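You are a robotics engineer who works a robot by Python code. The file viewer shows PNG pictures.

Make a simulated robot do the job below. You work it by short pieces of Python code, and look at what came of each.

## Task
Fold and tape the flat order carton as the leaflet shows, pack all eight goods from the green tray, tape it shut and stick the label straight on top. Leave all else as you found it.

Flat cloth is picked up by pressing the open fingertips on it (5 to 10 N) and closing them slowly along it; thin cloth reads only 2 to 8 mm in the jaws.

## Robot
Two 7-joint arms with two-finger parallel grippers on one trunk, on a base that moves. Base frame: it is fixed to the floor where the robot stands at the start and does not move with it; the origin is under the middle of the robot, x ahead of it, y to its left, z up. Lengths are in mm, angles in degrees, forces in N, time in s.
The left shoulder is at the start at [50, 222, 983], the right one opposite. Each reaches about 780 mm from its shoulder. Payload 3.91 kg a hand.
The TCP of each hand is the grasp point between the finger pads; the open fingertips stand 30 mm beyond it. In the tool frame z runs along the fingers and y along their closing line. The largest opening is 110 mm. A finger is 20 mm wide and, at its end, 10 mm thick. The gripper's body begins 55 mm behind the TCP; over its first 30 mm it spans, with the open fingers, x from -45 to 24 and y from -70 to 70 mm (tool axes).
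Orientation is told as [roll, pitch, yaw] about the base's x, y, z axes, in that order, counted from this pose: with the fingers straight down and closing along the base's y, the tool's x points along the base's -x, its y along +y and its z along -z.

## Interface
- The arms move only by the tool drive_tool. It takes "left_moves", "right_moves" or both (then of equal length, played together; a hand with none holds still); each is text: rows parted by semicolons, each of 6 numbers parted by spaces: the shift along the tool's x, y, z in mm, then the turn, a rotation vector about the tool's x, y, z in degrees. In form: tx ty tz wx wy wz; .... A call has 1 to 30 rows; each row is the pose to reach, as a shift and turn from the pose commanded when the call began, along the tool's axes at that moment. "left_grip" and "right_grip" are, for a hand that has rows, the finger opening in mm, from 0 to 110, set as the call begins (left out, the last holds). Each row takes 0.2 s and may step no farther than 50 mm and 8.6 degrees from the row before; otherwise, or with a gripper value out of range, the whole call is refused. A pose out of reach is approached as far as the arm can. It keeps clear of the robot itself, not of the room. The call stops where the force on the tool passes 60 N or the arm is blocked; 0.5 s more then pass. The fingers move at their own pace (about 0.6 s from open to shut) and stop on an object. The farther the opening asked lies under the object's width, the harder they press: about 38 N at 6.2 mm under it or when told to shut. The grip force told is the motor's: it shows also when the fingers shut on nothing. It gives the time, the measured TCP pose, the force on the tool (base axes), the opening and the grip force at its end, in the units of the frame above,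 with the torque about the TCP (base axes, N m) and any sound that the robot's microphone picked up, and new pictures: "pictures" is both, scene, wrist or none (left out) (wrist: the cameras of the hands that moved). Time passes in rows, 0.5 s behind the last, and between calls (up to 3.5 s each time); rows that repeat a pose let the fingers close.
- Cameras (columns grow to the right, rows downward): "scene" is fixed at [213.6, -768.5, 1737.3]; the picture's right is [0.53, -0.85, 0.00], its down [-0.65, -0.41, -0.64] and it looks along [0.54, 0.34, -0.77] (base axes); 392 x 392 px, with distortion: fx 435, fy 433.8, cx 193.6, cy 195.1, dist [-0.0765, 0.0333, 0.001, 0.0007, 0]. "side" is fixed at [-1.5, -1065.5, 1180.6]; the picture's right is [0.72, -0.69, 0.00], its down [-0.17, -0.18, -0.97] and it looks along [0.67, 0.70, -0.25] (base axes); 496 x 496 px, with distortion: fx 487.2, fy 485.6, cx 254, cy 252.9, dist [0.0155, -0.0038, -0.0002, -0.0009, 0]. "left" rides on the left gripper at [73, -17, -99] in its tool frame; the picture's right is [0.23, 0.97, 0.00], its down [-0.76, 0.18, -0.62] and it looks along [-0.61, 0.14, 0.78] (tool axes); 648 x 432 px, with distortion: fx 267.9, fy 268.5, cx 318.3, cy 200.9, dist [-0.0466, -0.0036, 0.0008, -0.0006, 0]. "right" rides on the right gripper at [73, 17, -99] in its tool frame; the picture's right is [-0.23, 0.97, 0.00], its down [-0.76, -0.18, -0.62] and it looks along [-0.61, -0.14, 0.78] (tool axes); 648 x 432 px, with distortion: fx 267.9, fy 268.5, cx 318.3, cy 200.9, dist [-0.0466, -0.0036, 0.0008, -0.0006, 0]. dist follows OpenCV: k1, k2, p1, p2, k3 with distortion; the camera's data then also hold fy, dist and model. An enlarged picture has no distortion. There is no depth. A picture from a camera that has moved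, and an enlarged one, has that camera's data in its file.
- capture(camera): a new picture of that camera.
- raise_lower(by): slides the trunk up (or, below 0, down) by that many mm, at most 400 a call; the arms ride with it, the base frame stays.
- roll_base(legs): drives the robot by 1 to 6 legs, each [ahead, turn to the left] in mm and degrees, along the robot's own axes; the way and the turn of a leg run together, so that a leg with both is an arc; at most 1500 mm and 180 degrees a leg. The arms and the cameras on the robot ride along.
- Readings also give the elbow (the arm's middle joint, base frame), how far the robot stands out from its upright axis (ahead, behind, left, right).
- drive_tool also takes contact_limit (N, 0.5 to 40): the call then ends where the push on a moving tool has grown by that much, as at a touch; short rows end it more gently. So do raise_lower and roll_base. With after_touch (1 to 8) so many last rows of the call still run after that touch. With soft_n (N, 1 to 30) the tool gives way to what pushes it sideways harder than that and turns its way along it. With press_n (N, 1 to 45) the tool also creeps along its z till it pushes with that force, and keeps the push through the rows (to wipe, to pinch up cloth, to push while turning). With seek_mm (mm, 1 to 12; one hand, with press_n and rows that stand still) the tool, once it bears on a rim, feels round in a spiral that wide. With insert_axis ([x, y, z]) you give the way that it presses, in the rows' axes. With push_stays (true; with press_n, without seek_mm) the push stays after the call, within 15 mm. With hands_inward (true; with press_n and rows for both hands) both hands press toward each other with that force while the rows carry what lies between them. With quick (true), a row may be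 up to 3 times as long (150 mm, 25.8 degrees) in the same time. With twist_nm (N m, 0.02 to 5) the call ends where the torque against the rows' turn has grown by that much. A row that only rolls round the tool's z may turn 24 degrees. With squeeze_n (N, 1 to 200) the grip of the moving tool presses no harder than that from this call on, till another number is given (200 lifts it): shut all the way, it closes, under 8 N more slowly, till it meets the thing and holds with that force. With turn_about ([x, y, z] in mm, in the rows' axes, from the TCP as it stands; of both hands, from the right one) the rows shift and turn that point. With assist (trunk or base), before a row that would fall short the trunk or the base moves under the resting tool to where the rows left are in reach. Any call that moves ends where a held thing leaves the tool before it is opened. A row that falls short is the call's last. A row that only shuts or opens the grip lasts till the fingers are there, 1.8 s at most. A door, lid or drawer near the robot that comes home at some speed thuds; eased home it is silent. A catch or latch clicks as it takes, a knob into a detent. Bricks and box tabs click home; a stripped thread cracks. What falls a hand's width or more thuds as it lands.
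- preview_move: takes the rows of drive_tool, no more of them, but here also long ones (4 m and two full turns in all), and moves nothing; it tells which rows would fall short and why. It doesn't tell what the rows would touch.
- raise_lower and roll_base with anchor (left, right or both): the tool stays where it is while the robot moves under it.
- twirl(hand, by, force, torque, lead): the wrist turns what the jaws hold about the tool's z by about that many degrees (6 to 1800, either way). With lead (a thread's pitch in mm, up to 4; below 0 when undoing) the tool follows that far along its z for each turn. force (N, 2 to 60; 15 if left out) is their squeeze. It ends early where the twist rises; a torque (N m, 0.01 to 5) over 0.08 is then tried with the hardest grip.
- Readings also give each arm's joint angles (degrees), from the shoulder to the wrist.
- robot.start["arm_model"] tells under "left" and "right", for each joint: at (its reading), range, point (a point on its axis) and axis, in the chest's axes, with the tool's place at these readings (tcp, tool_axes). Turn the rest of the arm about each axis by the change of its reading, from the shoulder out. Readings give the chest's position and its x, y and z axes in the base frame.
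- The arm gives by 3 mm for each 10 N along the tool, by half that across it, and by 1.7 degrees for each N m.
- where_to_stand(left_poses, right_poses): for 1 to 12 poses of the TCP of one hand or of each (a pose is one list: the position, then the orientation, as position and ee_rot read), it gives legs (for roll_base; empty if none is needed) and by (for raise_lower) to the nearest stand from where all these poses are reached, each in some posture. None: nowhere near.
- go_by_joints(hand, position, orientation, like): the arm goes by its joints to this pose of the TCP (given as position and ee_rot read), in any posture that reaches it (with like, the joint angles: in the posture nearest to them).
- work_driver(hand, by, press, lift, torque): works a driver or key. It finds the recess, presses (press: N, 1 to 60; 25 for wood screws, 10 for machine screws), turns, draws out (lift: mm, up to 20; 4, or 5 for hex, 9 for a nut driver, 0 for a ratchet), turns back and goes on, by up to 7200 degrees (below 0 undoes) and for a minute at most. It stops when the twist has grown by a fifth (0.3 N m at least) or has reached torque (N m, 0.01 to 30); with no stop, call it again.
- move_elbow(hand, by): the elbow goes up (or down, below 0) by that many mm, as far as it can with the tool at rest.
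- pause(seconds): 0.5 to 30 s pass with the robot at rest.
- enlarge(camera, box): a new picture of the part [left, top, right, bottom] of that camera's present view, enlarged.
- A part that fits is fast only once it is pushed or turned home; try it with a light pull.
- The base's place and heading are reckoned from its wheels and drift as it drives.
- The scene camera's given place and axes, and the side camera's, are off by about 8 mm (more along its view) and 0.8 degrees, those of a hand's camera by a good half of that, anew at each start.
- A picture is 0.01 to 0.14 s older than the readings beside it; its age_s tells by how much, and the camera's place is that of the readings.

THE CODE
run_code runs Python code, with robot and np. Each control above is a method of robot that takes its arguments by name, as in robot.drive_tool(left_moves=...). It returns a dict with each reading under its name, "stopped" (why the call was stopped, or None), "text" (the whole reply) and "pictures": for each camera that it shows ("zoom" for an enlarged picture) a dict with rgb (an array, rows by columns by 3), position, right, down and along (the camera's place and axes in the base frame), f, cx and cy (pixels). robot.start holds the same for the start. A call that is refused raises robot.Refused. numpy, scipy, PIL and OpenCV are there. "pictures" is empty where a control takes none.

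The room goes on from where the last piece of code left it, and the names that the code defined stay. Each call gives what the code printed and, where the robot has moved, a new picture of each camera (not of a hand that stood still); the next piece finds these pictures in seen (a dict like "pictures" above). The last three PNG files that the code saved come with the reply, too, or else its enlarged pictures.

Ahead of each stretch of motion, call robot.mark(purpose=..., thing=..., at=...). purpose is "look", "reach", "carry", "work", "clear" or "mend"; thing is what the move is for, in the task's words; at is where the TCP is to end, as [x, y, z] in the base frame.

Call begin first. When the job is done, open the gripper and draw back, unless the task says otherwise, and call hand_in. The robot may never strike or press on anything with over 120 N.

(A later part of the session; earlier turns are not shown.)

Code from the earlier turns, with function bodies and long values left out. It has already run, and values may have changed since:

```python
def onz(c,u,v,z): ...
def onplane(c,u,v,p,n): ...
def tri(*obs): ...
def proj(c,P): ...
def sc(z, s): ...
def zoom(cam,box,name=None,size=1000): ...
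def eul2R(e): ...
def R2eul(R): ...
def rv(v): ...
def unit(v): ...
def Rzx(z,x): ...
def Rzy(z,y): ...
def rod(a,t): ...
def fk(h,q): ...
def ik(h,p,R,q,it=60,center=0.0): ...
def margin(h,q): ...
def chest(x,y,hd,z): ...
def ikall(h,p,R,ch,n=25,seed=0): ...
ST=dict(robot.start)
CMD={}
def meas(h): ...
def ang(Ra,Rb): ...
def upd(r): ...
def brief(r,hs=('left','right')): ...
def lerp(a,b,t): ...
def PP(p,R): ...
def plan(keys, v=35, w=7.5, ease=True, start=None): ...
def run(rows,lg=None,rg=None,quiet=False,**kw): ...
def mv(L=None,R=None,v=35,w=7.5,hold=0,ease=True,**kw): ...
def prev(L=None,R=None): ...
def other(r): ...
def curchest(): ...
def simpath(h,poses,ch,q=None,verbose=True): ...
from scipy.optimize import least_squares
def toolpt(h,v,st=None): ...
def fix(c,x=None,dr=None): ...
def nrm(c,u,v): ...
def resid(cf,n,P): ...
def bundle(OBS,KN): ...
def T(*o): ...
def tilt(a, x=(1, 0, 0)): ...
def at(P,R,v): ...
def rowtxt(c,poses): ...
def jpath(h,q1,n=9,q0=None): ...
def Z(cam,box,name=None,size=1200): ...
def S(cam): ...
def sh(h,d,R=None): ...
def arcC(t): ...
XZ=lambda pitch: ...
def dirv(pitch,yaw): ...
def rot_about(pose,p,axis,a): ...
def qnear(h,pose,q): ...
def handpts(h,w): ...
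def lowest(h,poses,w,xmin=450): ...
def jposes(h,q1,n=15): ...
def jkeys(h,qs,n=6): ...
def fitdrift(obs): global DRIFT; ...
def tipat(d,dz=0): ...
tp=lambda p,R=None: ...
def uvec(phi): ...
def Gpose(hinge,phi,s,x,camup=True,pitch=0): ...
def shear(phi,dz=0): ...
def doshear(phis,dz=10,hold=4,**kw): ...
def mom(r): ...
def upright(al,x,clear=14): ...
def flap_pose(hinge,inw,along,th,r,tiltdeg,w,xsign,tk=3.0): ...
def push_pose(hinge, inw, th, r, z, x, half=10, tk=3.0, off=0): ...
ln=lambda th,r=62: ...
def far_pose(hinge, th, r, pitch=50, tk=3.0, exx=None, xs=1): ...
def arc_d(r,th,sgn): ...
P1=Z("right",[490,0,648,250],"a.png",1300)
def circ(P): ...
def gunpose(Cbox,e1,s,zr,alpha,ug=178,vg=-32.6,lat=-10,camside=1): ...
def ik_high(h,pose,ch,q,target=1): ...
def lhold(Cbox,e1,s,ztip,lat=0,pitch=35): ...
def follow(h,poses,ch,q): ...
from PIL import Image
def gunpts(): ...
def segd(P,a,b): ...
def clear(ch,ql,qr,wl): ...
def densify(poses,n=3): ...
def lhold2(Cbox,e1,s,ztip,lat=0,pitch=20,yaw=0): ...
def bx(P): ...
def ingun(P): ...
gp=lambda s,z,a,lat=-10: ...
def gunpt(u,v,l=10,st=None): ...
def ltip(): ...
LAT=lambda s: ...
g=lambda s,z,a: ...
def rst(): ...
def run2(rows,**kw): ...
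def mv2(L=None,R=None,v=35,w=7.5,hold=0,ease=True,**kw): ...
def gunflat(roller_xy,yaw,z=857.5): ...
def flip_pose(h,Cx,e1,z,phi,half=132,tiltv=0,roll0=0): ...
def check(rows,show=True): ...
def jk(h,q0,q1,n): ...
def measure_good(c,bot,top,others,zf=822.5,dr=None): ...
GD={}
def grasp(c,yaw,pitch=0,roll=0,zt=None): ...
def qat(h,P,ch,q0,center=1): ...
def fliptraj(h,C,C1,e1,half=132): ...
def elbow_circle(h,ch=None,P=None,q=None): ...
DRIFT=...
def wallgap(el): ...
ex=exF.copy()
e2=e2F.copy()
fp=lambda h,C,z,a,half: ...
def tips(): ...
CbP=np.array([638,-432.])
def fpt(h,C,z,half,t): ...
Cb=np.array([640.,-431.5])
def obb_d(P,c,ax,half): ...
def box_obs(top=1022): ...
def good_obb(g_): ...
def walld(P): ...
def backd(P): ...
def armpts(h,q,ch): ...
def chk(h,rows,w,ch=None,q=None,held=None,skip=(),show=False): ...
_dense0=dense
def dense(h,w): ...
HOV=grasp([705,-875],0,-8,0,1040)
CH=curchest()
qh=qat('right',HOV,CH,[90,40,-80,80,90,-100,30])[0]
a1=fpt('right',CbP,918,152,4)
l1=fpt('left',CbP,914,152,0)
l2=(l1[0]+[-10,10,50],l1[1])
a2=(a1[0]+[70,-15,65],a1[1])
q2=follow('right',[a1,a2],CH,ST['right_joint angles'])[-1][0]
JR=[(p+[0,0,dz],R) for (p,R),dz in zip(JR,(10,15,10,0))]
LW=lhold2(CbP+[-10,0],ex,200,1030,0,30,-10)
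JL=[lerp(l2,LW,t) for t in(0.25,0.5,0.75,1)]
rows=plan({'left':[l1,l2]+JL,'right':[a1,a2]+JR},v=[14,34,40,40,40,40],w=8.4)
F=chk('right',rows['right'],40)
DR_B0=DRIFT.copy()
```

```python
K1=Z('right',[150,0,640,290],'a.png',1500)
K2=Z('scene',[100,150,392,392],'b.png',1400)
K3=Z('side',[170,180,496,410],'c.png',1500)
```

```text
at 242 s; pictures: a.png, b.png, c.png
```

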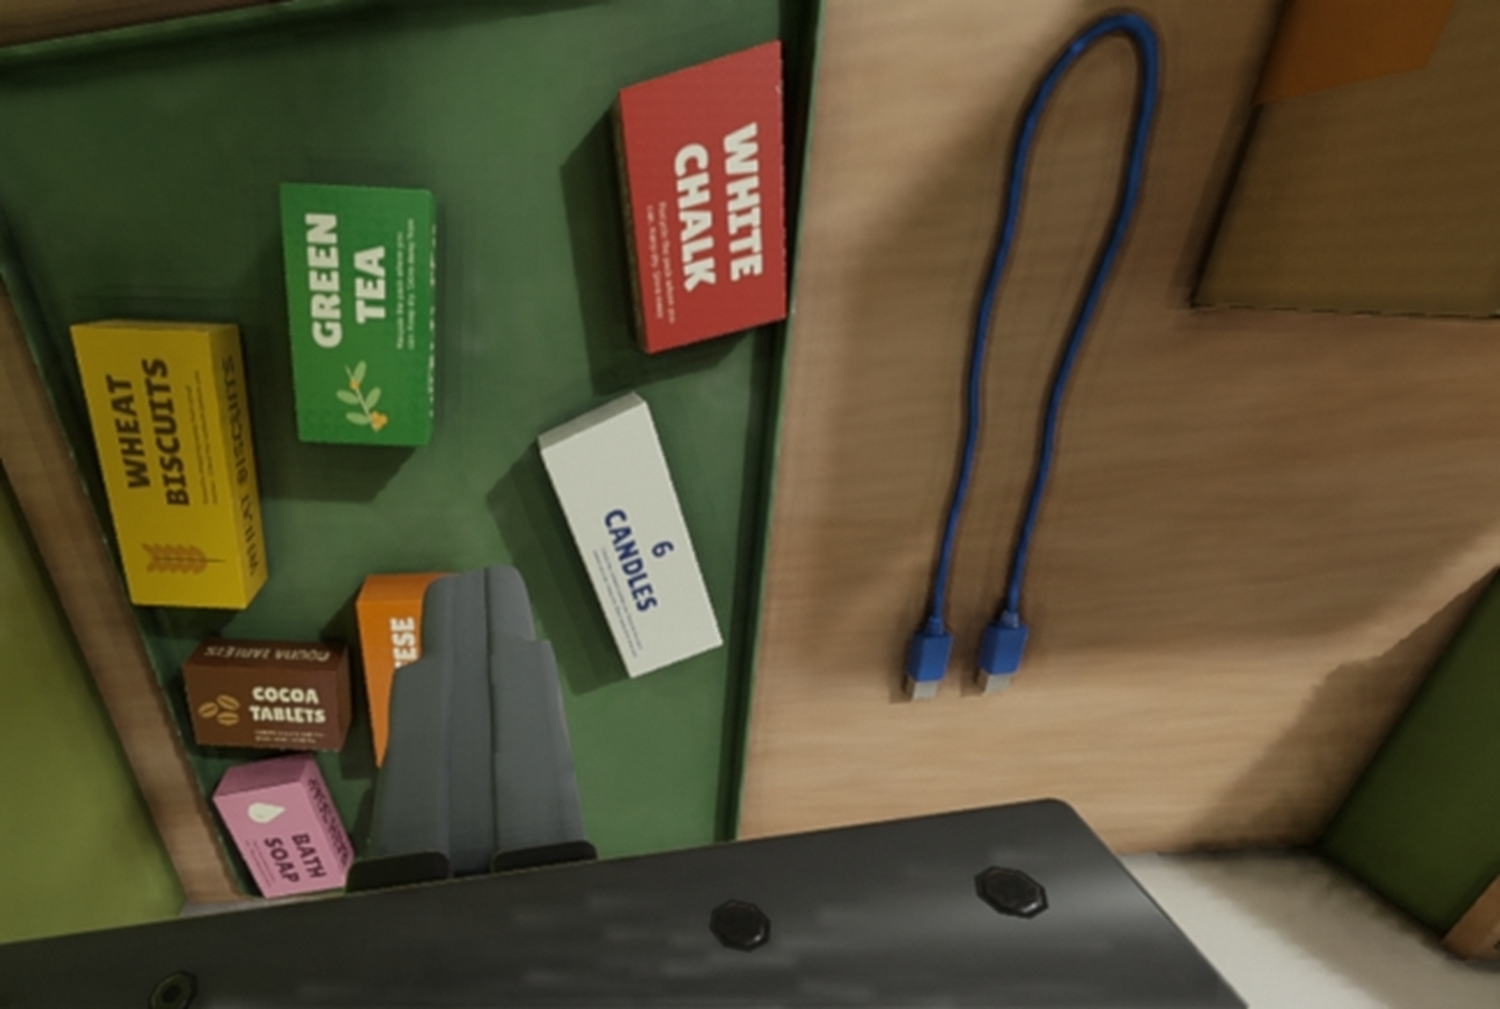

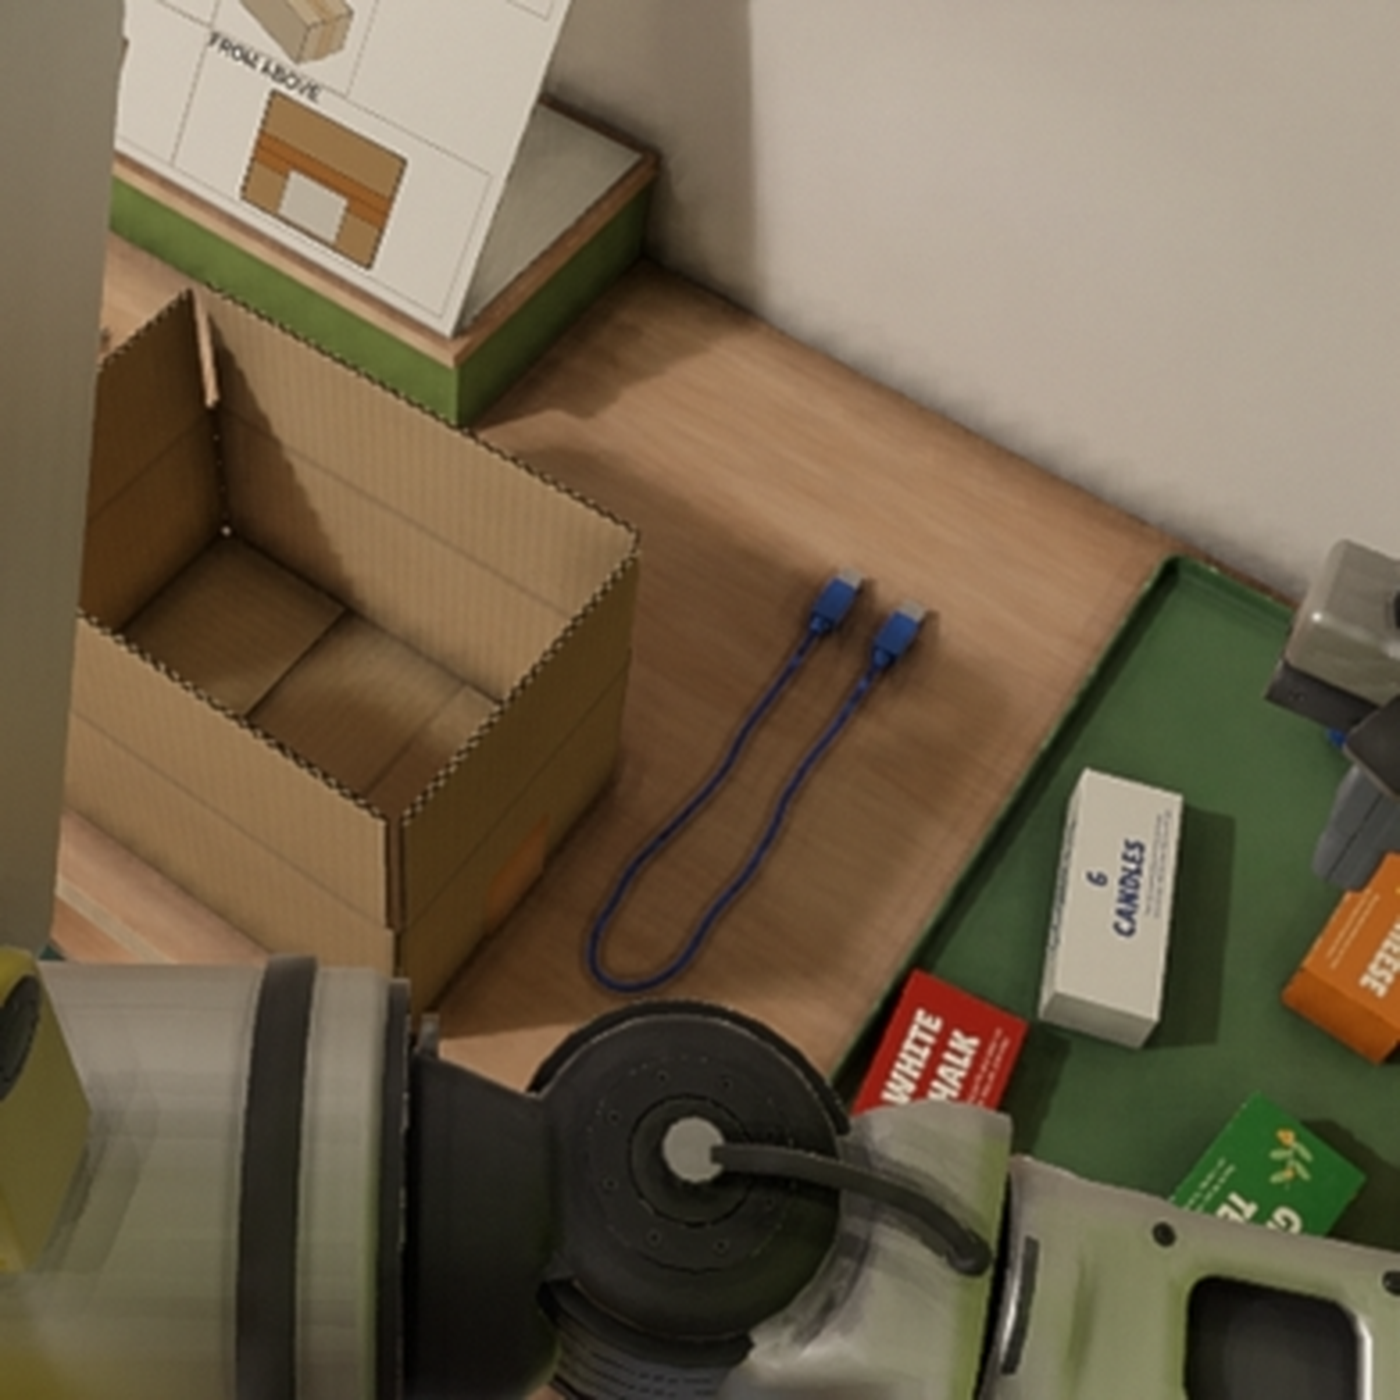

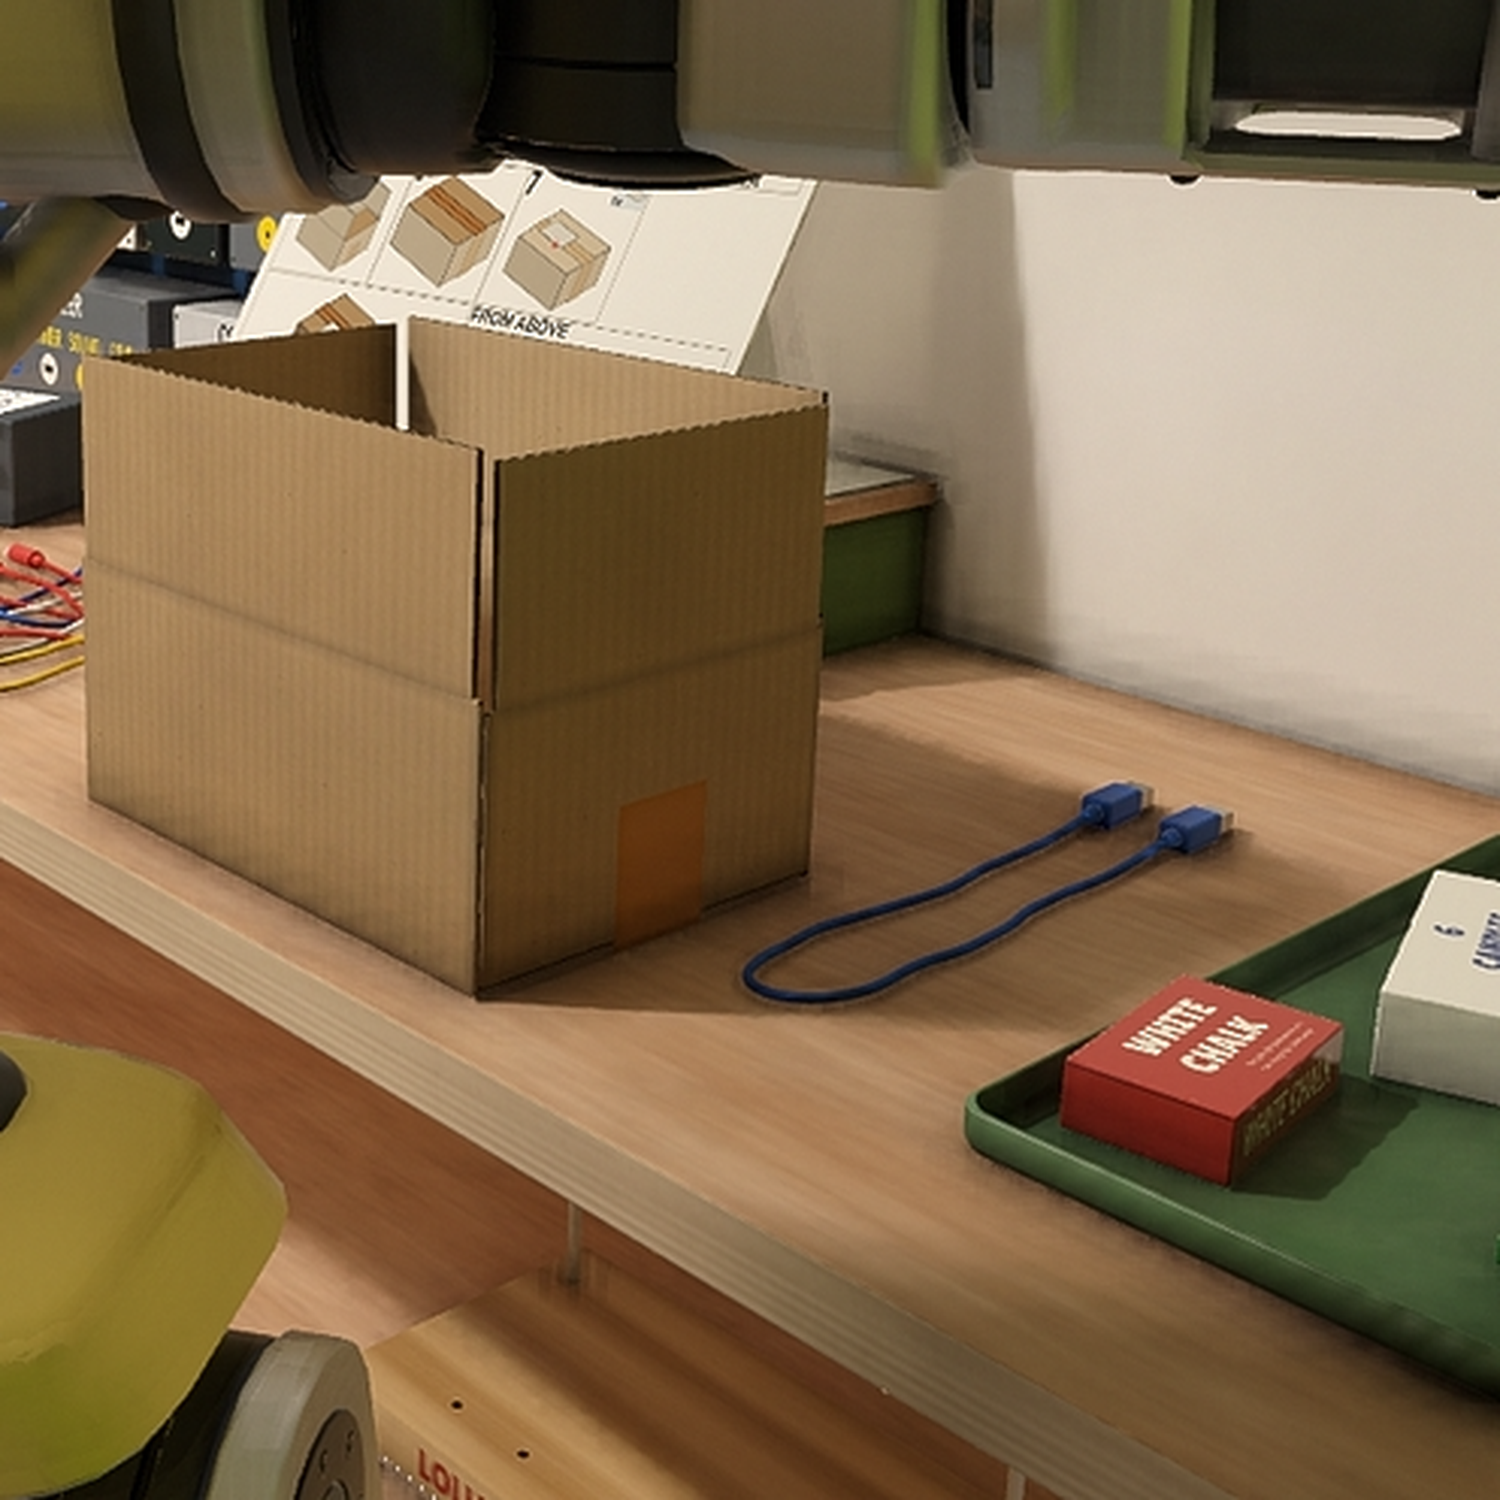

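```python
# corner code: (a,b,top) a:+1 far end/-1 near end along long axis, b:+1 left/-1 right of it
OBS={'chalk':[(K1,(779,41),(-1,1,1)),(K1,(620,92),(-1,-1,1)),(K1,(649,353),(1,-1,1)),(K1,(786,317),(1,1,1)),(P1,(489,668),(1,-1,1)),(P1,(546,833),(-1,-1,1)),(K2,(916,970),(1,1,1)),(K2,(1027,1024),(1,-1,1)),(K3,(1186,975),(1,1,1)),(K3,(1343,1024),(1,-1,1)),(K3,(1234,1117),(-1,-1,1)),(K3,(1064,1061),(-1,1,1)),(K3,(1229,1184),(-1,-1,0))],
'candles':[(K1,(645,402),(-1,1,1)),(K1,(540,449),(-1,-1,1)),(K1,(631,677),(1,-1,1)),(K1,(722,644),(1,1,1)),(P1,(497,631),(-1,1,1)),(P1,(368,418),(1,1,1)),(P1,(461,369),(1,-1,1)),(P1,(593,583),(-1,-1,1)),(P1,(455,637),(-1,1,0)),(K2,(1085,769),(1,1,1)),(K2,(1183,795),(1,-1,1)),(K2,(1157,1021),(-1,-1,1)),(K2,(1052,993),(-1,1,1))],
'tea':[(K1,(281,183),(-1,-1,1)),(K1,(430,190),(-1,1,1)),(K1,(300,440),(1,-1,1)),(K1,(423,445),(1,1,1)),(P1,(724,579),(1,1,1)),(P1,(861,575),(1,-1,1)),(P1,(865,767),(-1,-1,1)),(P1,(729,768),(-1,1,1)),(P1,(651,591),(1,1,0)),(K2,(1258,1093),(1,1,1)),(K2,(1366,1180),(1,-1,1))],
'biscuits':[(K1,(71,326),(-1,-1,1)),(K1,(208,332),(-1,1,1)),(K1,(247,608),(1,1,1)),(K1,(133,603),(1,-1,1)),(K1,(239,326),(-1,1,0)),(P1,(939,400),(1,1,1)),(P1,(1082,391),(1,-1,1)),(P1,(1091,655),(-1,-1,1)),(P1,(946,660),(-1,1,1)),(P1,(839,431),(1,1,0))],
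'cheese':[(K1,(357,598),(-1,-1,1)),(K1,(368,575),(-1,-1,0)),(P1,(676,449),(-1,1,1)),(P1,(651,232),(1,1,1)),(P1,(769,215),(1,-1,1)),(P1,(793,421),(-1,-1,1)),(P1,(612,460),(-1,1,0)),(P1,(590,273),(1,1,0))],
'cocoa':[(K1,(183,668),(-1,1,1)),(K1,(338,673),(1,1,1)),(K1,(338,749),(1,-1,1)),(K1,(198,744),(-1,-1,1)),(K1,(346,643),(1,1,0)),(P1,(818,337),(1,1,1)),(P1,(817,230),(1,-1,1)),(P1,(1014,215),(-1,-1,1)),(P1,(1018,321),(-1,1,1))],
'soap':[(K1,(213,797),(-1,-1,1)),(K1,(300,786),(-1,1,1)),(K1,(264,897),(1,-1,1)),(K1,(313,754),(-1,1,0)),(P1,(860,178),(-1,1,1)),(P1,(808,14),(1,1,1)),(P1,(998,134),(-1,-1,1)),(P1,(800,214),(-1,1,0)),(P1,(745,67),(1,1,0))],
'mackerel':[(P1,(482,188),(1,1,0)),(P1,(510,158),(1,1,1)),(P1,(541,50),(1,-1,1)),(P1,(766,82),(-1,-1,1)),(P1,(738,187),(-1,1,1)),(P1,(683,222),(-1,1,0))]}
names=list(OBS)
def corner(x,k,zf): 
    a=np.array([np.cos(np.radians(x[2])),np.sin(np.radians(x[2])),0]); b=np.cross([0,0,1],a)
    return np.array([x[0],x[1],zf+x[5]*k[2]])+a*k[0]*x[3]/2+b*k[1]*x[4]/2
def res(v):
    out=[]; zf=v[6]; Q=rv([0,0,v[2]]); piv=np.array([750,-900,0])
    cams={id(K1):fix(K1),id(P1):fix(P1),id(K2):fix(K2,None,v[3:6]),id(K3):fix(K3,None,v[3:6])}
    for i,n in enumerate(names):
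        x=v[7+6*i:13+6*i]
        for c,uv,k in OBS[n]:
            P=corner(x,k,zf)
            if c is P1: P=Q.T@(P-piv-[v[0],v[1],0])+piv
            cc=cams[id(c)]; d=(P-cc['position'])@cc['along']; out+=list((proj(cc,P)[0]-uv)*d/cc['f'])
    return np.r_[out,(zf-822.5)/1.0,(v[3:6]-DR_B0)/[8,8,0.7]]
v0=np.r_[-7,3,0,DRIFT,822.5,np.concatenate([[*GD[n]['c'][:2],GD[n]['yaw'],GD[n]['L'],GD[n]['W'],GD[n]['H']] for n in names])]
s=least_squares(res,v0,loss='soft_l1'); v=s.x; print(v[:7],'rms',np.sqrt(np.mean(s.fun**2)),np.abs(res(v)).max())
DRIFT=v[3:6].copy(); ZF=v[6]
for i,n in enumerate(names):
    x=v[7+6*i:13+6*i]; GD[n]=dict(c=np.array([x[0],x[1],ZF+x[5]]),yaw=x[2],L=x[3],W=x[4],H=x[5]); print(n,x)
for nm,o in (('near flap R',[(K2,385,818),(K3,479,449)]),('far flap R',[(K2,638,533),(K3,826,392)]),('far flap L',[(K2,204,289),(K3,411,317)]),('left flap far',[(K2,190,290),(K3,395,324)]),('right flap near',[(K2,404,818),(K3,499,461)])):
    print(nm,bx(T(*o)[0]))
print('feet',bx(onz(fix(K3),477,998,820)),bx(onz(fix(K3),808,875,820)),bx(onz(fix(K3),89,799,820)),'K1 far right foot',bx(onz(fix(K1),1193,306,820)),'near flap L',bx(onz(fix(K3),84,353,1023)))
for u,v_ in((0,225),(130,615),(245,885)): print('rim R outer',onz(fix(K1),u,v_,837).round(1))
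for u,v_ in((824,0),(790,315),(738,835)): print('rim L outer',onz(fix(K1),u,v_,837).round(1))
print('wall',onz(fix(K1),0,460,820),onz(fix(K1),183,905,820))
```

```text
[-10.5  -3.3  -0.9  -5.9  -6.4  -1.6 822.8] rms 0.7621819814547188 5.742371920262477
chalk [ 640.5 -778.3    1.6   87.1   55.    22.6]
candles [ 768.7 -818.6   12.5  125.2   48.3   29.4]
tea [ 648.9 -918.3  -15.    89.6   54.4   37.8]
biscuits [  689.6 -1018.9   -14.5   119.6    54.8    38.7]
cheese [ 816.8 -938.8  -10.2  101.4   49.6   34.4]
cocoa [  813.7 -1022.     75.5    78.8    49.6    32.9]
soap [  909.5 -1048.4     0.2    83.4    55.2    28.5]
mackerel [ 931.4 -942.    59.7  102.    53.9   25. ]
near flap R [ -90.3 -125.  1022.5]
far flap R [  90.4 -127.5 1022.4]
far flap L [  88.5  124.  1021.8]
left flap far [  86.2  132.2 1017.7]
right flap near [ -84.2 -129.3 1018.3]
feet [ -93.  -132.6  820. ] [  91.  -132.8  820. ] [-94.3 127.5 820. ] K1 far right foot [  92.5 -130.8  820. ] near flap L [ -92.9  123.7 1023. ]
rim R outer [  584.1 -1054.3   837. ]
rim R outer [  754.  -1080.1   837. ]
rim R outer [  950.8 -1093.    837. ]
rim L outer [ 587.2 -734.   837. ]
rim L outer [ 684.  -744.8  837. ]
rim L outer [ 968.3 -773.8  837. ]
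wall [  668.9 -1117.    820. ] [  976.4 -1155.9   820. ]
at 242 s; pictures: none, as the robot has not moved
```

```python
Cb=Cb+ex[:2]*-0.7+e2[:2]*-1.5; ex=np.array([np.cos(np.radians(-5.6)),np.sin(np.radians(-5.6)),0]); e2=np.cross([0,0,1],ex); C3=np.array([Cb[0],Cb[1],0]); BY=84.4
def walld(P): return P[:,1]-(-1114-0.115*(P[:,0]-669))
def backd(P): return 1028+0.11*(P[:,1]+646)-P[:,0]
def item_pts(g_):
    L,W,H=g_['L']/2,g_['W']/2,g_['H']/2
    return np.array([[x,y,z] for x in np.linspace(-L,L,5) for y in(-W,W) for z in(-H,H)])
def plan_item(n,pitch,groll,ztip,s,side,zsup,rho=8,off=0,gyaw=None,inner=9.5):
    g_=GD[n]; yaw=g_['yaw'] if gyaw is None else gyaw; a=np.array([np.cos(np.radians(yaw)),np.sin(np.radians(yaw)),0])
    G=grasp(g_['c'][:2]+a[:2]*off,yaw,pitch,groll,ztip)
    Ri=rv(a*groll)@rv([0,0,yaw]); ci=g_['c']-[0,0,g_['H']/2]+[0,0,abs(np.sin(np.radians(groll)))*g_['W']/2]
    Rt=G[1].T@Ri; pt=G[1].T@(ci-G[0])           # item in the tool frame
    Rp=rv(e2*(-side*rho))@rv([0,0,BY])
    edge=C3+e2*s+ex*side*inner+[0,0,zsup]       # low inner edge
    cp=edge+Rp@np.array([0,-side*g_['W']/2,g_['H']/2])
    Rtool=Rp@Rt.T; Pp=(cp-Rtool@pt,Rtool)
    final=dict(g_,c=C3+e2*s+ex*side*(inner+g_['W']/2)+[0,0,zsup+g_['H']],yaw=BY)
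    return dict(n=n,G=G,P=Pp,held=item_pts(g_)@Rt.T+pt,final=final,W=g_['W'])
FLOOR=826.5
def mkplan():
    H=lambda n:GD0[n]['H']
    return [('cheese',8,0,835,67,1,FLOOR),('mackerel',5,-6,831,67,-1,FLOOR),('chalk',0,0,829,67,1,FLOOR+H('cheese')),('soap',18,0,841.5,67,-1,FLOOR+H('mackerel')),
        ('biscuits',-15,0,842,-60,1,FLOOR),('candles',-15,0,833,-58,-1,FLOOR),('cocoa',-15,0,836,-58,1,FLOOR+H('biscuits')),('tea',-15,0,840,-58,-1,FLOOR+H('candles'))]
import copy
GD0=copy.deepcopy(GD); CH=curchest()
for a in mkplan():
    it=plan_item(*a,off=(8 if a[4]<0 else 0)); print('==',a[0])
    G,P=it['G'],it['P']; q0=qat('right',G,CH,[70,60,-70,70,70,-80,30])[0]
    chk('right',[(G[0]+[0,0,z],G[1]) for z in(60,30,0)],it['W']+20,q=q0,skip=(a[0],))
    top=1040-(P[0]+it['held']@P[1].T)[:,2].min(); q0=qat('right',(P[0]+[0,0,top],P[1]),CH,[100,30,-80,110,100,-90,0])[0]
    chk('right',[(P[0]+[0,0,z],P[1]) for z in np.linspace(top,0,9)],it['W']+6,q=q0,held=it['held'],skip=(a[0],))
    GD[a[0]]=it['final']
GD=copy.deepcopy(GD0)
```

```text
== cheese
{'cocoa': (-2.2, 2), '-ikerr': (-0.0, 2)} q end [ 40.  96. -72.  85.  94. -51.  30.] elbow [ 545. -987. 1201.] 3 rows
{'far': (7.3, 8), 'arm': (15.3, 8), 'held-far': (29.2, 8), 'left': (29.2, 8), 'held-left': (10.8, 1), 'margin': (29.1, 0), '-ikerr': (-0.0, 8)} q end [ 74.  23. -94.  93.  64. -76.  19.] elbow [ 682. -679. 1108.] 9 rows
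== mackerel
{'back': (10.4, 2), '-ikerr': (-0.0, 2)} q end [ 52.  69. -61.  38.  89. -69. -64.] elbow [ 624. -910. 1119.] 3 rows
{'arm': (9.3, 8), 'near': (3.7, 8), 'held-near': (24.9, 8), 'left': (24.3, 5), 'held-left': (10.5, 1), 'cheese': (1.1, 8), 'held-cheese': (15.5, 8), 'margin': (28.2, 0), '-ikerr': (-0.0, 8)} q end [ 72.  21. -92.  91.  79. -75.  16.] elbow [ 677. -667. 1097.] 9 rows
== chalk
{'margin': (8.6, 0), '-ikerr': (-0.0, 2)} q end [ 33. 100. -72. 130.  70. -56.  67.] elbow [ 537. -989. 1216.] 3 rows
{'far': (4.4, 8), 'held-far': (23.9, 8), 'left': (16.5, 8), 'held-left': (18.0, 8), 'mackerel': (14.8, 8), 'held-mackerel': (21.2, 8), 'cheese': (6.9, 8), 'held-cheese': (-0.0, 8), 'margin': (24.6, 0), '-ikerr': (-0.0, 8)} q end [ 82.  18. -98.  88.  75. -82.  17.] elbow [ 683. -648. 1144.] 9 rows
== soap
{'wall': (25.5, 0), '-ikerr': (-0.0, 2)} q end [ 36.  81. -58.  40. 108. -53. -19.] elbow [ 584. -956. 1142.] 3 rows
{'arm': (17.6, 8), 'near': (4.3, 6), 'held-near': (23.7, 8), 'held-left': (19.8, 8), 'mackerel': (15.9, 8), 'held-mackerel': (-0.0, 8), 'cheese': (5.8, 8), 'held-cheese': (19.0, 8), 'chalk': (1.7, 8), 'held-chalk': (15.0, 8), '-ikerr': (-0.0, 8)} q end [ 70.  31. -86. 104.  73. -69.  20.] elbow [ 683. -717. 1096.] 9 rows
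== biscuits
{'tea': (22.0, 2), 'wall': (28.4, 2), '-ikerr': (-0.0, 2)} q end [ 45. 103. -87.  75. 116. -68.   8.] elbow [ 519. -998. 1220.] 3 rows
{'far': (4.9, 5), 'held-far': (24.0, 8), 'right': (15.2, 8), 'held-right': (8.7, 8), 'held-mackerel': (25.0, 8), 'held-soap': (28.9, 8), 'held-cheese': (16.5, 7), 'held-chalk': (23.6, 6), 'margin': (16.6, 0), '-ikerr': (-0.0, 8)} q end [  84.   28. -107.  100.   79.  -89.   22.] elbow [ 694. -697. 1153.] 9 rows
== candles
{'margin': (22.4, 0), '-ikerr': (-0.0, 2)} q end [ 54.  79. -74.  84.  91. -84.  21.] elbow [ 600. -943. 1146.] 3 rows
{'arm': (18.1, 8), 'near': (6.9, 8), 'right': (17.2, 8), 'held-right': (7.9, 8), 'held-mackerel': (11.4, 8), 'held-soap': (20.7, 8), 'held-cheese': (19.0, 8), 'biscuits': (-1.3, 8), 'held-biscuits': (14.9, 8), 'chalk': (26.4, 8), 'held-chalk': (24.0, 7), 'margin': (17.3, 0), '-ikerr': (-0.0, 8)} q end [  79.   28. -103.  100.   90.  -86.   17.] elbow [ 690. -698. 1131.] 9 rows
== cocoa
{'-ikerr': (-0.0, 2)} q end [ 43.  88. -70.  68.  85. -71. -63.] elbow [ 569. -971. 1170.] 3 rows
{'far': (6.7, 6), 'held-far': (29.2, 2), 'right': (17.2, 8), 'biscuits': (11.0, 8), 'held-biscuits': (0.0, 8), 'candles': (18.6, 8), 'held-candles': (21.2, 8), 'margin': (17.1, 0), '-ikerr': (-0.0, 8)} q end [  90.   28. -108.  102.   84.  -90.   22.] elbow [ 695. -696. 1179.] 9 rows
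== tea
{'-ikerr': (-0.0, 2)} q end [ 41. 108. -83. 102. 108. -61.  31.] elbow [  505. -1000.  1243.] 3 rows
{'near': (4.9, 8), 'held-near': (24.5, 8), 'right': (17.2, 8), 'held-right': (25.7, 8), 'held-mackerel': (29.5, 8), 'cocoa': (1.1, 8), 'held-cocoa': (13.7, 8), 'biscuits': (5.3, 8), 'held-biscuits': (19.0, 8), 'candles': (14.9, 8), 'held-candles': (-0.0, 8), 'margin': (16.8, 0), '-ikerr': (-0.0, 8)} q end [  85.   28. -103.  103.   95.  -87.   19.] elbow [ 695. -699. 1159.] 9 rows
at 242 s; pictures: none, as the robot has not moved
```

```python
def mkplan():
    H=lambda n:GD0[n]['H']
    return {'candles':plan_item('candles',-15,0,834,-58,1,FLOOR,9,8,inner=13),'biscuits':plan_item('biscuits',-15,0,842,-60,-1,FLOOR,9,8,inner=10),
      'mackerel':plan_item('mackerel',12,-6,832,67,1,FLOOR,9,0,inner=11),'cocoa':plan_item('cocoa',-15,0,838,-60,-1,FLOOR+H('biscuits'),9,6,inner=12),
      'cheese':plan_item('cheese',5,0,838,67,-1,FLOOR,9,0,inner=12),'tea':plan_item('tea',-15,0,844,-60,1,FLOOR+H('candles'),9,8,inner=10),
      'soap':plan_item('soap',18,0,842,67,1,FLOOR+H('mackerel'),9,0,inner=10.5)}
IT=mkplan()
def top_of(it): P=it['P']; return (P[0]+[0,0,1042-(P[0]+it['held']@P[1].T)[:,2].min()],P[1])
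def pre_of(it): return (it['G'][0]+[0,0,62],it['G'][1])
def carry_keys(it):
    G=it['G']; Tp=top_of(it); a=(G[0]+[0,0,50],G[1])
    via=np.array([max(720,(G[0][0]+Tp[0][0])/2),-665,Tp[0][2]-8]); m=lerp(a,Tp,0.7); b=(via,m[1])
    h=lerp(a,b,0.35); h=(h[0]+[0,0,40],h[1])
    return [a,h,b,Tp]
def back_keys(start,it):
    pre=pre_of(it); via=np.array([max(720,(pre[0][0]+start[0][0])/2),-665,start[0][2]-8]); b=(via,lerp(start,pre,0.3)[1]); h=lerp(b,pre,0.65); h=(h[0]+[0,0,30],h[1])
    return [b,h,pre]
q=ST['right_joint angles']; last=CMD['right']
for n,it in IT.items():
    print('==',n)
    ks=[pre_of(it)] if n=='candles' else back_keys(last,it)
    rows=plan({'right':ks+[it['G']]},v=44,w=8,start={'right':last})['right']; q=chk('right',rows,it['W']+20,q=q,skip=(n,))[-1][0]
    rows=plan({'right':carry_keys(it)+[it['P']]},v=44,w=8,start={'right':it['G']})['right']; q=chk('right',rows,it['W']+6,q=q,held=it['held'],skip=(n,))[-1][0]
    GD[n]=it['final']; last=(top_of(it)[0]+[0,0,-12],top_of(it)[1]); q=follow('right',[lerp(it['P'],last,.5),last],CH,q)[-1][0]
GD=copy.deepcopy(GD0)
```

```text
== candles
{'arm-wall': (29.6, 0), 'margin': (12.0, 0), '-ikerr': (-0.0, 6)} q end [ 51.  79. -70.  84.  90. -85.  21.] elbow [ 599. -944. 1143.] 7 rows
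{'far': (5.2, 16), 'arm': (25.5, 18), 'held-far': (17.2, 9), 'right': (17.2, 18), 'held-right': (7.9, 18), 'held-chalk': (18.0, 0), 'margin': (5.7, 6), '-ikerr': (-0.0, 18)} q end [  83.   27. -107.   99.   77.  -88.   22.] elbow [ 693. -694. 1147.] 19 rows
== biscuits
{'far': (23.6, 1), 'right': (9.4, 2), 'tea': (22.0, 15), 'wall': (28.4, 15), 'margin': (5.2, 6), '-ikerr': (-0.0, 15)} q end [ 44. 103. -87.  75. 116. -68.   8.] elbow [ 519. -997. 1221.] 16 rows
{'held-far': (14.3, 12), 'near': (6.3, 21), 'held-near': (23.6, 17), 'right': (15.2, 21), 'held-right': (8.7, 21), 'tea': (27.1, 0), 'candles': (5.1, 21), 'held-candles': (19.1, 21), 'wall': (28.4, 0), 'margin': (1.0, 15), '-ikerr': (-98.7, 21)} q end [-65. 146.  43. 118. 110. -58.  10.] elbow [ 681. -743. 1281.] 22 rows
== mackerel
{'far': (20.0, 2), 'right': (23.5, 2), 'cheese': (4.4, 16), 'back': (14.9, 15), 'margin': (1.0, 0), '-ikerr': (-25.5, 16)} q end [-65. 114.   1.  53. 163. -42. -83.] elbow [ 639. -901. 1221.] 17 rows
{'far': (4.7, 20), 'held-far': (16.8, 13), 'held-left': (10.5, 17), 'right': (26.5, 11), 'held-right': (19.7, 12), 'held-soap': (20.6, 0), 'cheese': (20.4, 0), 'held-cheese': (21.2, 0), 'held-biscuits': (23.6, 22), 'held-candles': (11.6, 22), 'back': (14.9, 0), 'margin': (1.0, 0), '-ikerr': (-122.6, 22)} q end [-65. 146.  42. 116.  79. -37.  28.] elbow [ 681. -743. 1281.] 23 rows
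== cocoa
{'far': (19.8, 1), 'right': (6.1, 4), 'soap': (7.4, 17), 'margin': (1.0, 0), '-ikerr': (-22.6, 0)} q end [  7.  87. -31.  68.  82. -72. -63.] elbow [ 564. -974. 1164.] 18 rows
{'held-far': (20.3, 12), 'near': (6.3, 20), 'held-near': (26.8, 16), 'right': (14.3, 20), 'held-right': (15.6, 12), 'soap': (15.3, 0), 'held-soap': (27.8, 0), 'held-cheese': (16.5, 0), 'biscuits': (12.4, 20), 'held-biscuits': (0.0, 20), 'candles': (22.2, 20), 'held-candles': (26.7, 20), 'margin': (1.0, 15), '-ikerr': (-77.6, 20)} q end [-65. 146.  48. 117. 112. -63.  11.] elbow [ 681. -742. 1282.] 21 rows
== cheese
{'far': (21.9, 2), 'right': (16.3, 2), 'margin': (1.0, 0), '-ikerr': (-4.0, 0)} q end [ 21.  96. -54.  82.  99. -54.  27.] elbow [ 553. -981. 1203.] 17 rows
{'far': (28.6, 12), 'arm': (16.6, 22), 'held-far': (14.4, 12), 'near': (7.3, 20), 'held-near': (26.8, 18), 'left': (24.3, 20), 'held-left': (10.8, 18), 'right': (28.3, 12), 'held-right': (17.2, 13), 'mackerel': (6.5, 22), 'held-mackerel': (19.8, 22), 'held-biscuits': (16.5, 21), 'held-candles': (23.3, 22), 'margin': (10.1, 9), '-ikerr': (-0.0, 22)} q end [ 73.  21. -92.  91.  81. -75.  16.] elbow [ 679. -669. 1104.] 23 rows
== tea
{'far': (13.6, 4), 'right': (13.6, 4), 'margin': (13.8, 9), '-ikerr': (-0.0, 18)} q end [ 41. 108. -83. 102. 108. -61.  31.] elbow [  503. -1000.  1244.] 19 rows
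{'far': (6.8, 18), 'held-far': (22.2, 11), 'right': (15.2, 19), 'held-right': (15.8, 11), 'cocoa': (2.9, 19), 'held-cocoa': (16.1, 19), 'biscuits': (8.2, 19), 'held-biscuits': (20.0, 19), 'candles': (20.0, 19), 'held-candles': (3.0, 19), 'margin': (1.0, 13), '-ikerr': (-80.1, 19)} q end [-65. 146.  48. 116.  94. -67.  21.] elbow [ 681. -742. 1282.] 20 rows
== soap
{'far': (20.4, 3), 'right': (19.7, 3), 'wall': (25.5, 16), 'margin': (1.0, 0), '-ikerr': (-5.2, 0)} q end [ 23.  79. -37.  40.  99. -57. -18.] elbow [ 580. -957. 1130.] 18 rows
{'far': (5.2, 21), 'arm': (24.3, 23), 'held-far': (15.8, 14), 'held-left': (19.8, 23), 'held-right': (16.4, 14), 'mackerel': (16.6, 23), 'held-mackerel': (0.5, 23), 'cheese': (8.4, 23), 'held-cheese': (22.5, 23), 'held-candles': (20.8, 23), 'wall': (25.5, 0), 'margin': (22.3, 12), '-ikerr': (-0.0, 23)} q end [ 74.  31. -90. 103.  60. -71.  20.] elbow [ 687. -717. 1112.] 24 rows
at 242 s; pictures: none, as the robot has not moved
```

```python
def follow(h,poses,ch,q,center=0.25):
    c,C=ch;out=[]
    for p,R in poses:
        q,e,a=ik(h,C.T@(p-c),C.T@R,q,it=30,center=center); P=fk(h,q)[2]
        out.append((q,e+3*a,margin(h,q),C@P[1]+c,C@P[3]+c,C@P[5]+c))
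    return out
def carry_keys(it):
    G=it['G']; Tp=top_of(it); a=(G[0]+[0,0,50],G[1])
    via=np.array([max(770,(G[0][0]+Tp[0][0])/2),-650,Tp[0][2]-4]); b=(via,lerp(a,Tp,0.7)[1])
    h=lerp(a,b,0.4); h=(h[0]+[max(0,(780-h[0][0])*0.7),0,30],h[1])
    return [a,h,b,Tp]
def exit_of(it): P=it['P']; return (P[0]+[0,0,1048-(P[0]+30*P[1][:,2])[2]],P[1])
def back_keys(start,it):
    pre=pre_of(it); via=np.array([max(770,(pre[0][0]+start[0][0])/2),-650,start[0][2]]); b=(via,lerp(start,pre,0.3)[1]); h=lerp(b,pre,0.6); h=(h[0]+[max(0,(780-h[0][0])*0.7),0,25],h[1])
    return [b,h,pre]
q=ST['right_joint angles']; last=CMD['right']
for n,it in IT.items():
    print('==',n)
    ks=[pre_of(it)] if n=='candles' else back_keys(last,it)
    rows=plan({'right':ks+[it['G']]},v=44,w=8,start={'right':last})['right']; q=chk('right',rows,it['W']+20,q=q,skip=(n,))[-1][0]
    rows=plan({'right':carry_keys(it)+[it['P']]},v=44,w=8,start={'right':it['G']})['right']; q=chk('right',rows,it['W']+6,q=q,held=it['held'],skip=(n,))[-1][0]
    GD[n]=it['final']; last=exit_of(it); q=follow('right',[lerp(it['P'],last,.5),last],CH,q)[-1][0]
GD=copy.deepcopy(GD0)
it=IT['candles']; r=prev(R=[pre_of(it),it['G']]+carry_keys(it)+[it['P']])
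```

```text
== candles
{'margin': (8.0, 0), '-ikerr': (-0.0, 6)} q end [ 65.  79. -87.  84.  93. -82.  21.] elbow [ 603. -942. 1155.] 7 rows
{'far': (5.2, 16), 'held-far': (20.5, 9), 'right': (17.2, 18), 'held-right': (7.9, 18), 'held-chalk': (18.0, 0), 'margin': (3.0, 7), '-ikerr': (-0.0, 18)} q end [  87.   26. -112.   99.   80.  -85.   23.] elbow [ 694. -687. 1164.] 19 rows
== biscuits
{'far': (21.6, 3), 'right': (20.3, 3), 'tea': (22.0, 16), 'wall': (28.4, 16), 'arm-wall': (22.8, 14), 'margin': (6.9, 8), '-ikerr': (-0.0, 16)} q end [  71.  103. -105.   75.  107.  -74.   11.] elbow [  504. -1006.  1198.] 17 rows
{'held-far': (21.1, 13), 'near': (6.3, 22), 'held-near': (23.6, 18), 'right': (15.2, 22), 'held-right': (8.7, 22), 'tea': (27.0, 0), 'held-tea': (29.6, 1), 'candles': (5.1, 22), 'held-candles': (19.1, 22), 'wall': (28.4, 0), 'arm-wall': (27.8, 1), 'margin': (1.1, 7), '-ikerr': (-0.0, 22)} q end [  84.   27. -107.  101.   94.  -83.   17.] elbow [ 694. -695. 1153.] 23 rows
== mackerel
{'far': (18.3, 2), 'right': (22.4, 2), 'cheese': (4.4, 16), 'back': (14.9, 15), 'margin': (12.3, 5), '-ikerr': (-0.0, 16)} q end [ 62.  73. -85.  39. 112. -60. -71.] elbow [ 620. -921. 1139.] 17 rows
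{'far': (4.7, 20), 'arm': (15.5, 22), 'held-far': (18.3, 13), 'held-left': (10.5, 17), 'right': (29.5, 11), 'held-right': (23.9, 12), 'held-soap': (20.6, 0), 'cheese': (20.4, 0), 'held-cheese': (21.2, 0), 'held-biscuits': (23.6, 22), 'held-candles': (11.6, 22), 'back': (14.9, 0), 'margin': (22.5, 11), '-ikerr': (-0.0, 22)} q end [ 75.  26. -97.  96.  62. -70.  21.] elbow [ 686. -690. 1115.] 23 rows
== cocoa
{'far': (20.9, 4), 'right': (19.4, 4), 'soap': (7.4, 17), 'margin': (17.2, 9), '-ikerr': (-0.0, 17)} q end [ 64.  88. -92.  68.  86. -70. -63.] elbow [ 569. -971. 1174.] 18 rows
{'far': (29.7, 13), 'held-far': (21.6, 12), 'near': (6.3, 20), 'held-near': (26.8, 17), 'right': (14.3, 20), 'held-right': (18.6, 13), 'soap': (15.5, 0), 'held-soap': (27.8, 0), 'held-cheese': (16.5, 0), 'biscuits': (12.4, 20), 'held-biscuits': (0.0, 20), 'candles': (22.2, 20), 'held-candles': (26.7, 20), 'margin': (1.5, 7), '-ikerr': (-0.0, 20)} q end [  89.   29. -107.  104.   99.  -85.   18.] elbow [ 696. -700. 1178.] 21 rows
== cheese
{'far': (18.6, 2), 'right': (19.7, 2), 'margin': (11.0, 5), '-ikerr': (-0.0, 16)} q end [ 72.  94. -99.  82.  93. -59.  27.] elbow [ 544. -987. 1185.] 17 rows
{'arm': (26.1, 22), 'held-far': (17.6, 13), 'near': (7.3, 20), 'held-near': (26.8, 18), 'left': (24.3, 20), 'held-left': (10.8, 18), 'held-right': (18.6, 12), 'mackerel': (6.5, 22), 'held-mackerel': (19.8, 22), 'held-biscuits': (16.5, 21), 'held-candles': (23.3, 22), 'margin': (12.3, 9), '-ikerr': (-0.0, 22)} q end [ 77.  21. -96.  91.  85. -72.  16.] elbow [ 683. -665. 1120.] 23 rows
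== tea
{'far': (17.6, 3), 'right': (28.1, 4), 'arm-wall': (15.9, 16), 'margin': (13.5, 11), '-ikerr': (-0.0, 18)} q end [  66.  108. -100.  102.  101.  -69.   34.] elbow [  482. -1012.  1214.] 19 rows
{'far': (6.8, 19), 'held-far': (18.1, 12), 'right': (15.2, 20), 'held-right': (18.2, 12), 'cocoa': (2.9, 20), 'held-cocoa': (16.1, 20), 'biscuits': (8.2, 20), 'held-biscuits': (20.0, 20), 'candles': (20.0, 20), 'held-candles': (3.0, 20), 'arm-wall': (22.4, 1), 'margin': (1.5, 7), '-ikerr': (-0.0, 20)} q end [  93.   27. -112.  103.   85.  -86.   23.] elbow [ 695. -692. 1194.] 21 rows
== soap
{'far': (15.9, 3), 'right': (15.9, 3), 'wall': (25.5, 16), 'margin': (15.8, 4), '-ikerr': (-0.0, 17)} q end [ 61.  82. -93.  40. 120. -50. -21.] elbow [ 590. -953. 1156.] 18 rows
{'far': (5.2, 21), 'arm': (28.9, 23), 'held-far': (18.0, 14), 'held-left': (19.8, 23), 'held-right': (19.3, 14), 'mackerel': (16.6, 23), 'held-mackerel': (0.5, 23), 'cheese': (8.4, 23), 'held-cheese': (22.5, 23), 'held-candles': (20.8, 23), 'wall': (25.5, 0), 'margin': (23.7, 14), '-ikerr': (-0.0, 23)} q end [ 76.  31. -93. 103.  61. -69.  22.] elbow [ 690. -716. 1122.] 24 rows
every row is in reach
at 242 s; pictures: scene, side
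```

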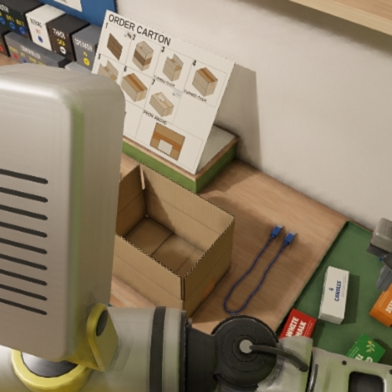

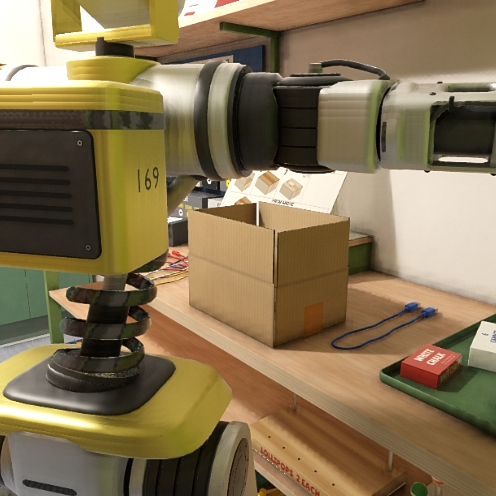

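```python
def show_pred(c,it_name,name,extra=()):
    from PIL import ImageDraw
    im=Image.fromarray(c['rgb']); d=ImageDraw.Draw(im); cc=fix(c)
    for n in [it_name]+list(extra):
        g_=GD[n]; x=[*g_['c'][:2],g_['yaw'],g_['L'],g_['W'],g_['H']]; P=[corner(x,k,g_['c'][2]-g_['H']) for k in((1,1,1),(1,-1,1),(-1,-1,1),(-1,1,1),(1,1,1))]
        d.line([tuple(proj(cc,p)[0]) for p in P],fill=(0,255,255),width=1)
    im.save(name)
def reach(n,first=False,extra=20):
    it=IT[n]; ks=[pre_of(it)] if first else back_keys(CMD['right'],it)
    robot.mark(purpose='reach',thing=NAME[n],at=it['G'][0].round().tolist())
    r=mv(R=ks,v=44,w=8,rg=round(it['W']+extra)); print('err',(meas('right')[0]-ks[-1][0]).round(1),round(ang(meas('right')[1],ks[-1][1]),1),'elbow',ST['right_elbow'])
    c=Z('right',[150,0,520,280],None,1200); show_pred(c,n,'a.png'); return c
NAME=dict(candles='candles',biscuits='wheat biscuits',mackerel='mackerel',cocoa='cocoa tablets',cheese='cheese',tea='green tea',soap='bath soap',chalk='white chalk')
c=reach('candles',True)
```

```text
t=244.0 stop=None
 r p[785.7, -816.2, 925.1] e[-0.2, 15.0, 12.1] F[0.1, 0.6, 0.7] T[0.0, -0.02, -0.02] w67.9 g0.0 q[81, 83, -94, 88, 95, -90, 23]
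  right joints allow a turn about the tool's z of: [150.0, -190.0] | stops so far: 1
err [ 1.6 -1.   0.1] 0.4 elbow [597.8, -951.0, 1178.2]
at 244 s; pictures: scene, right, side, a.png
```

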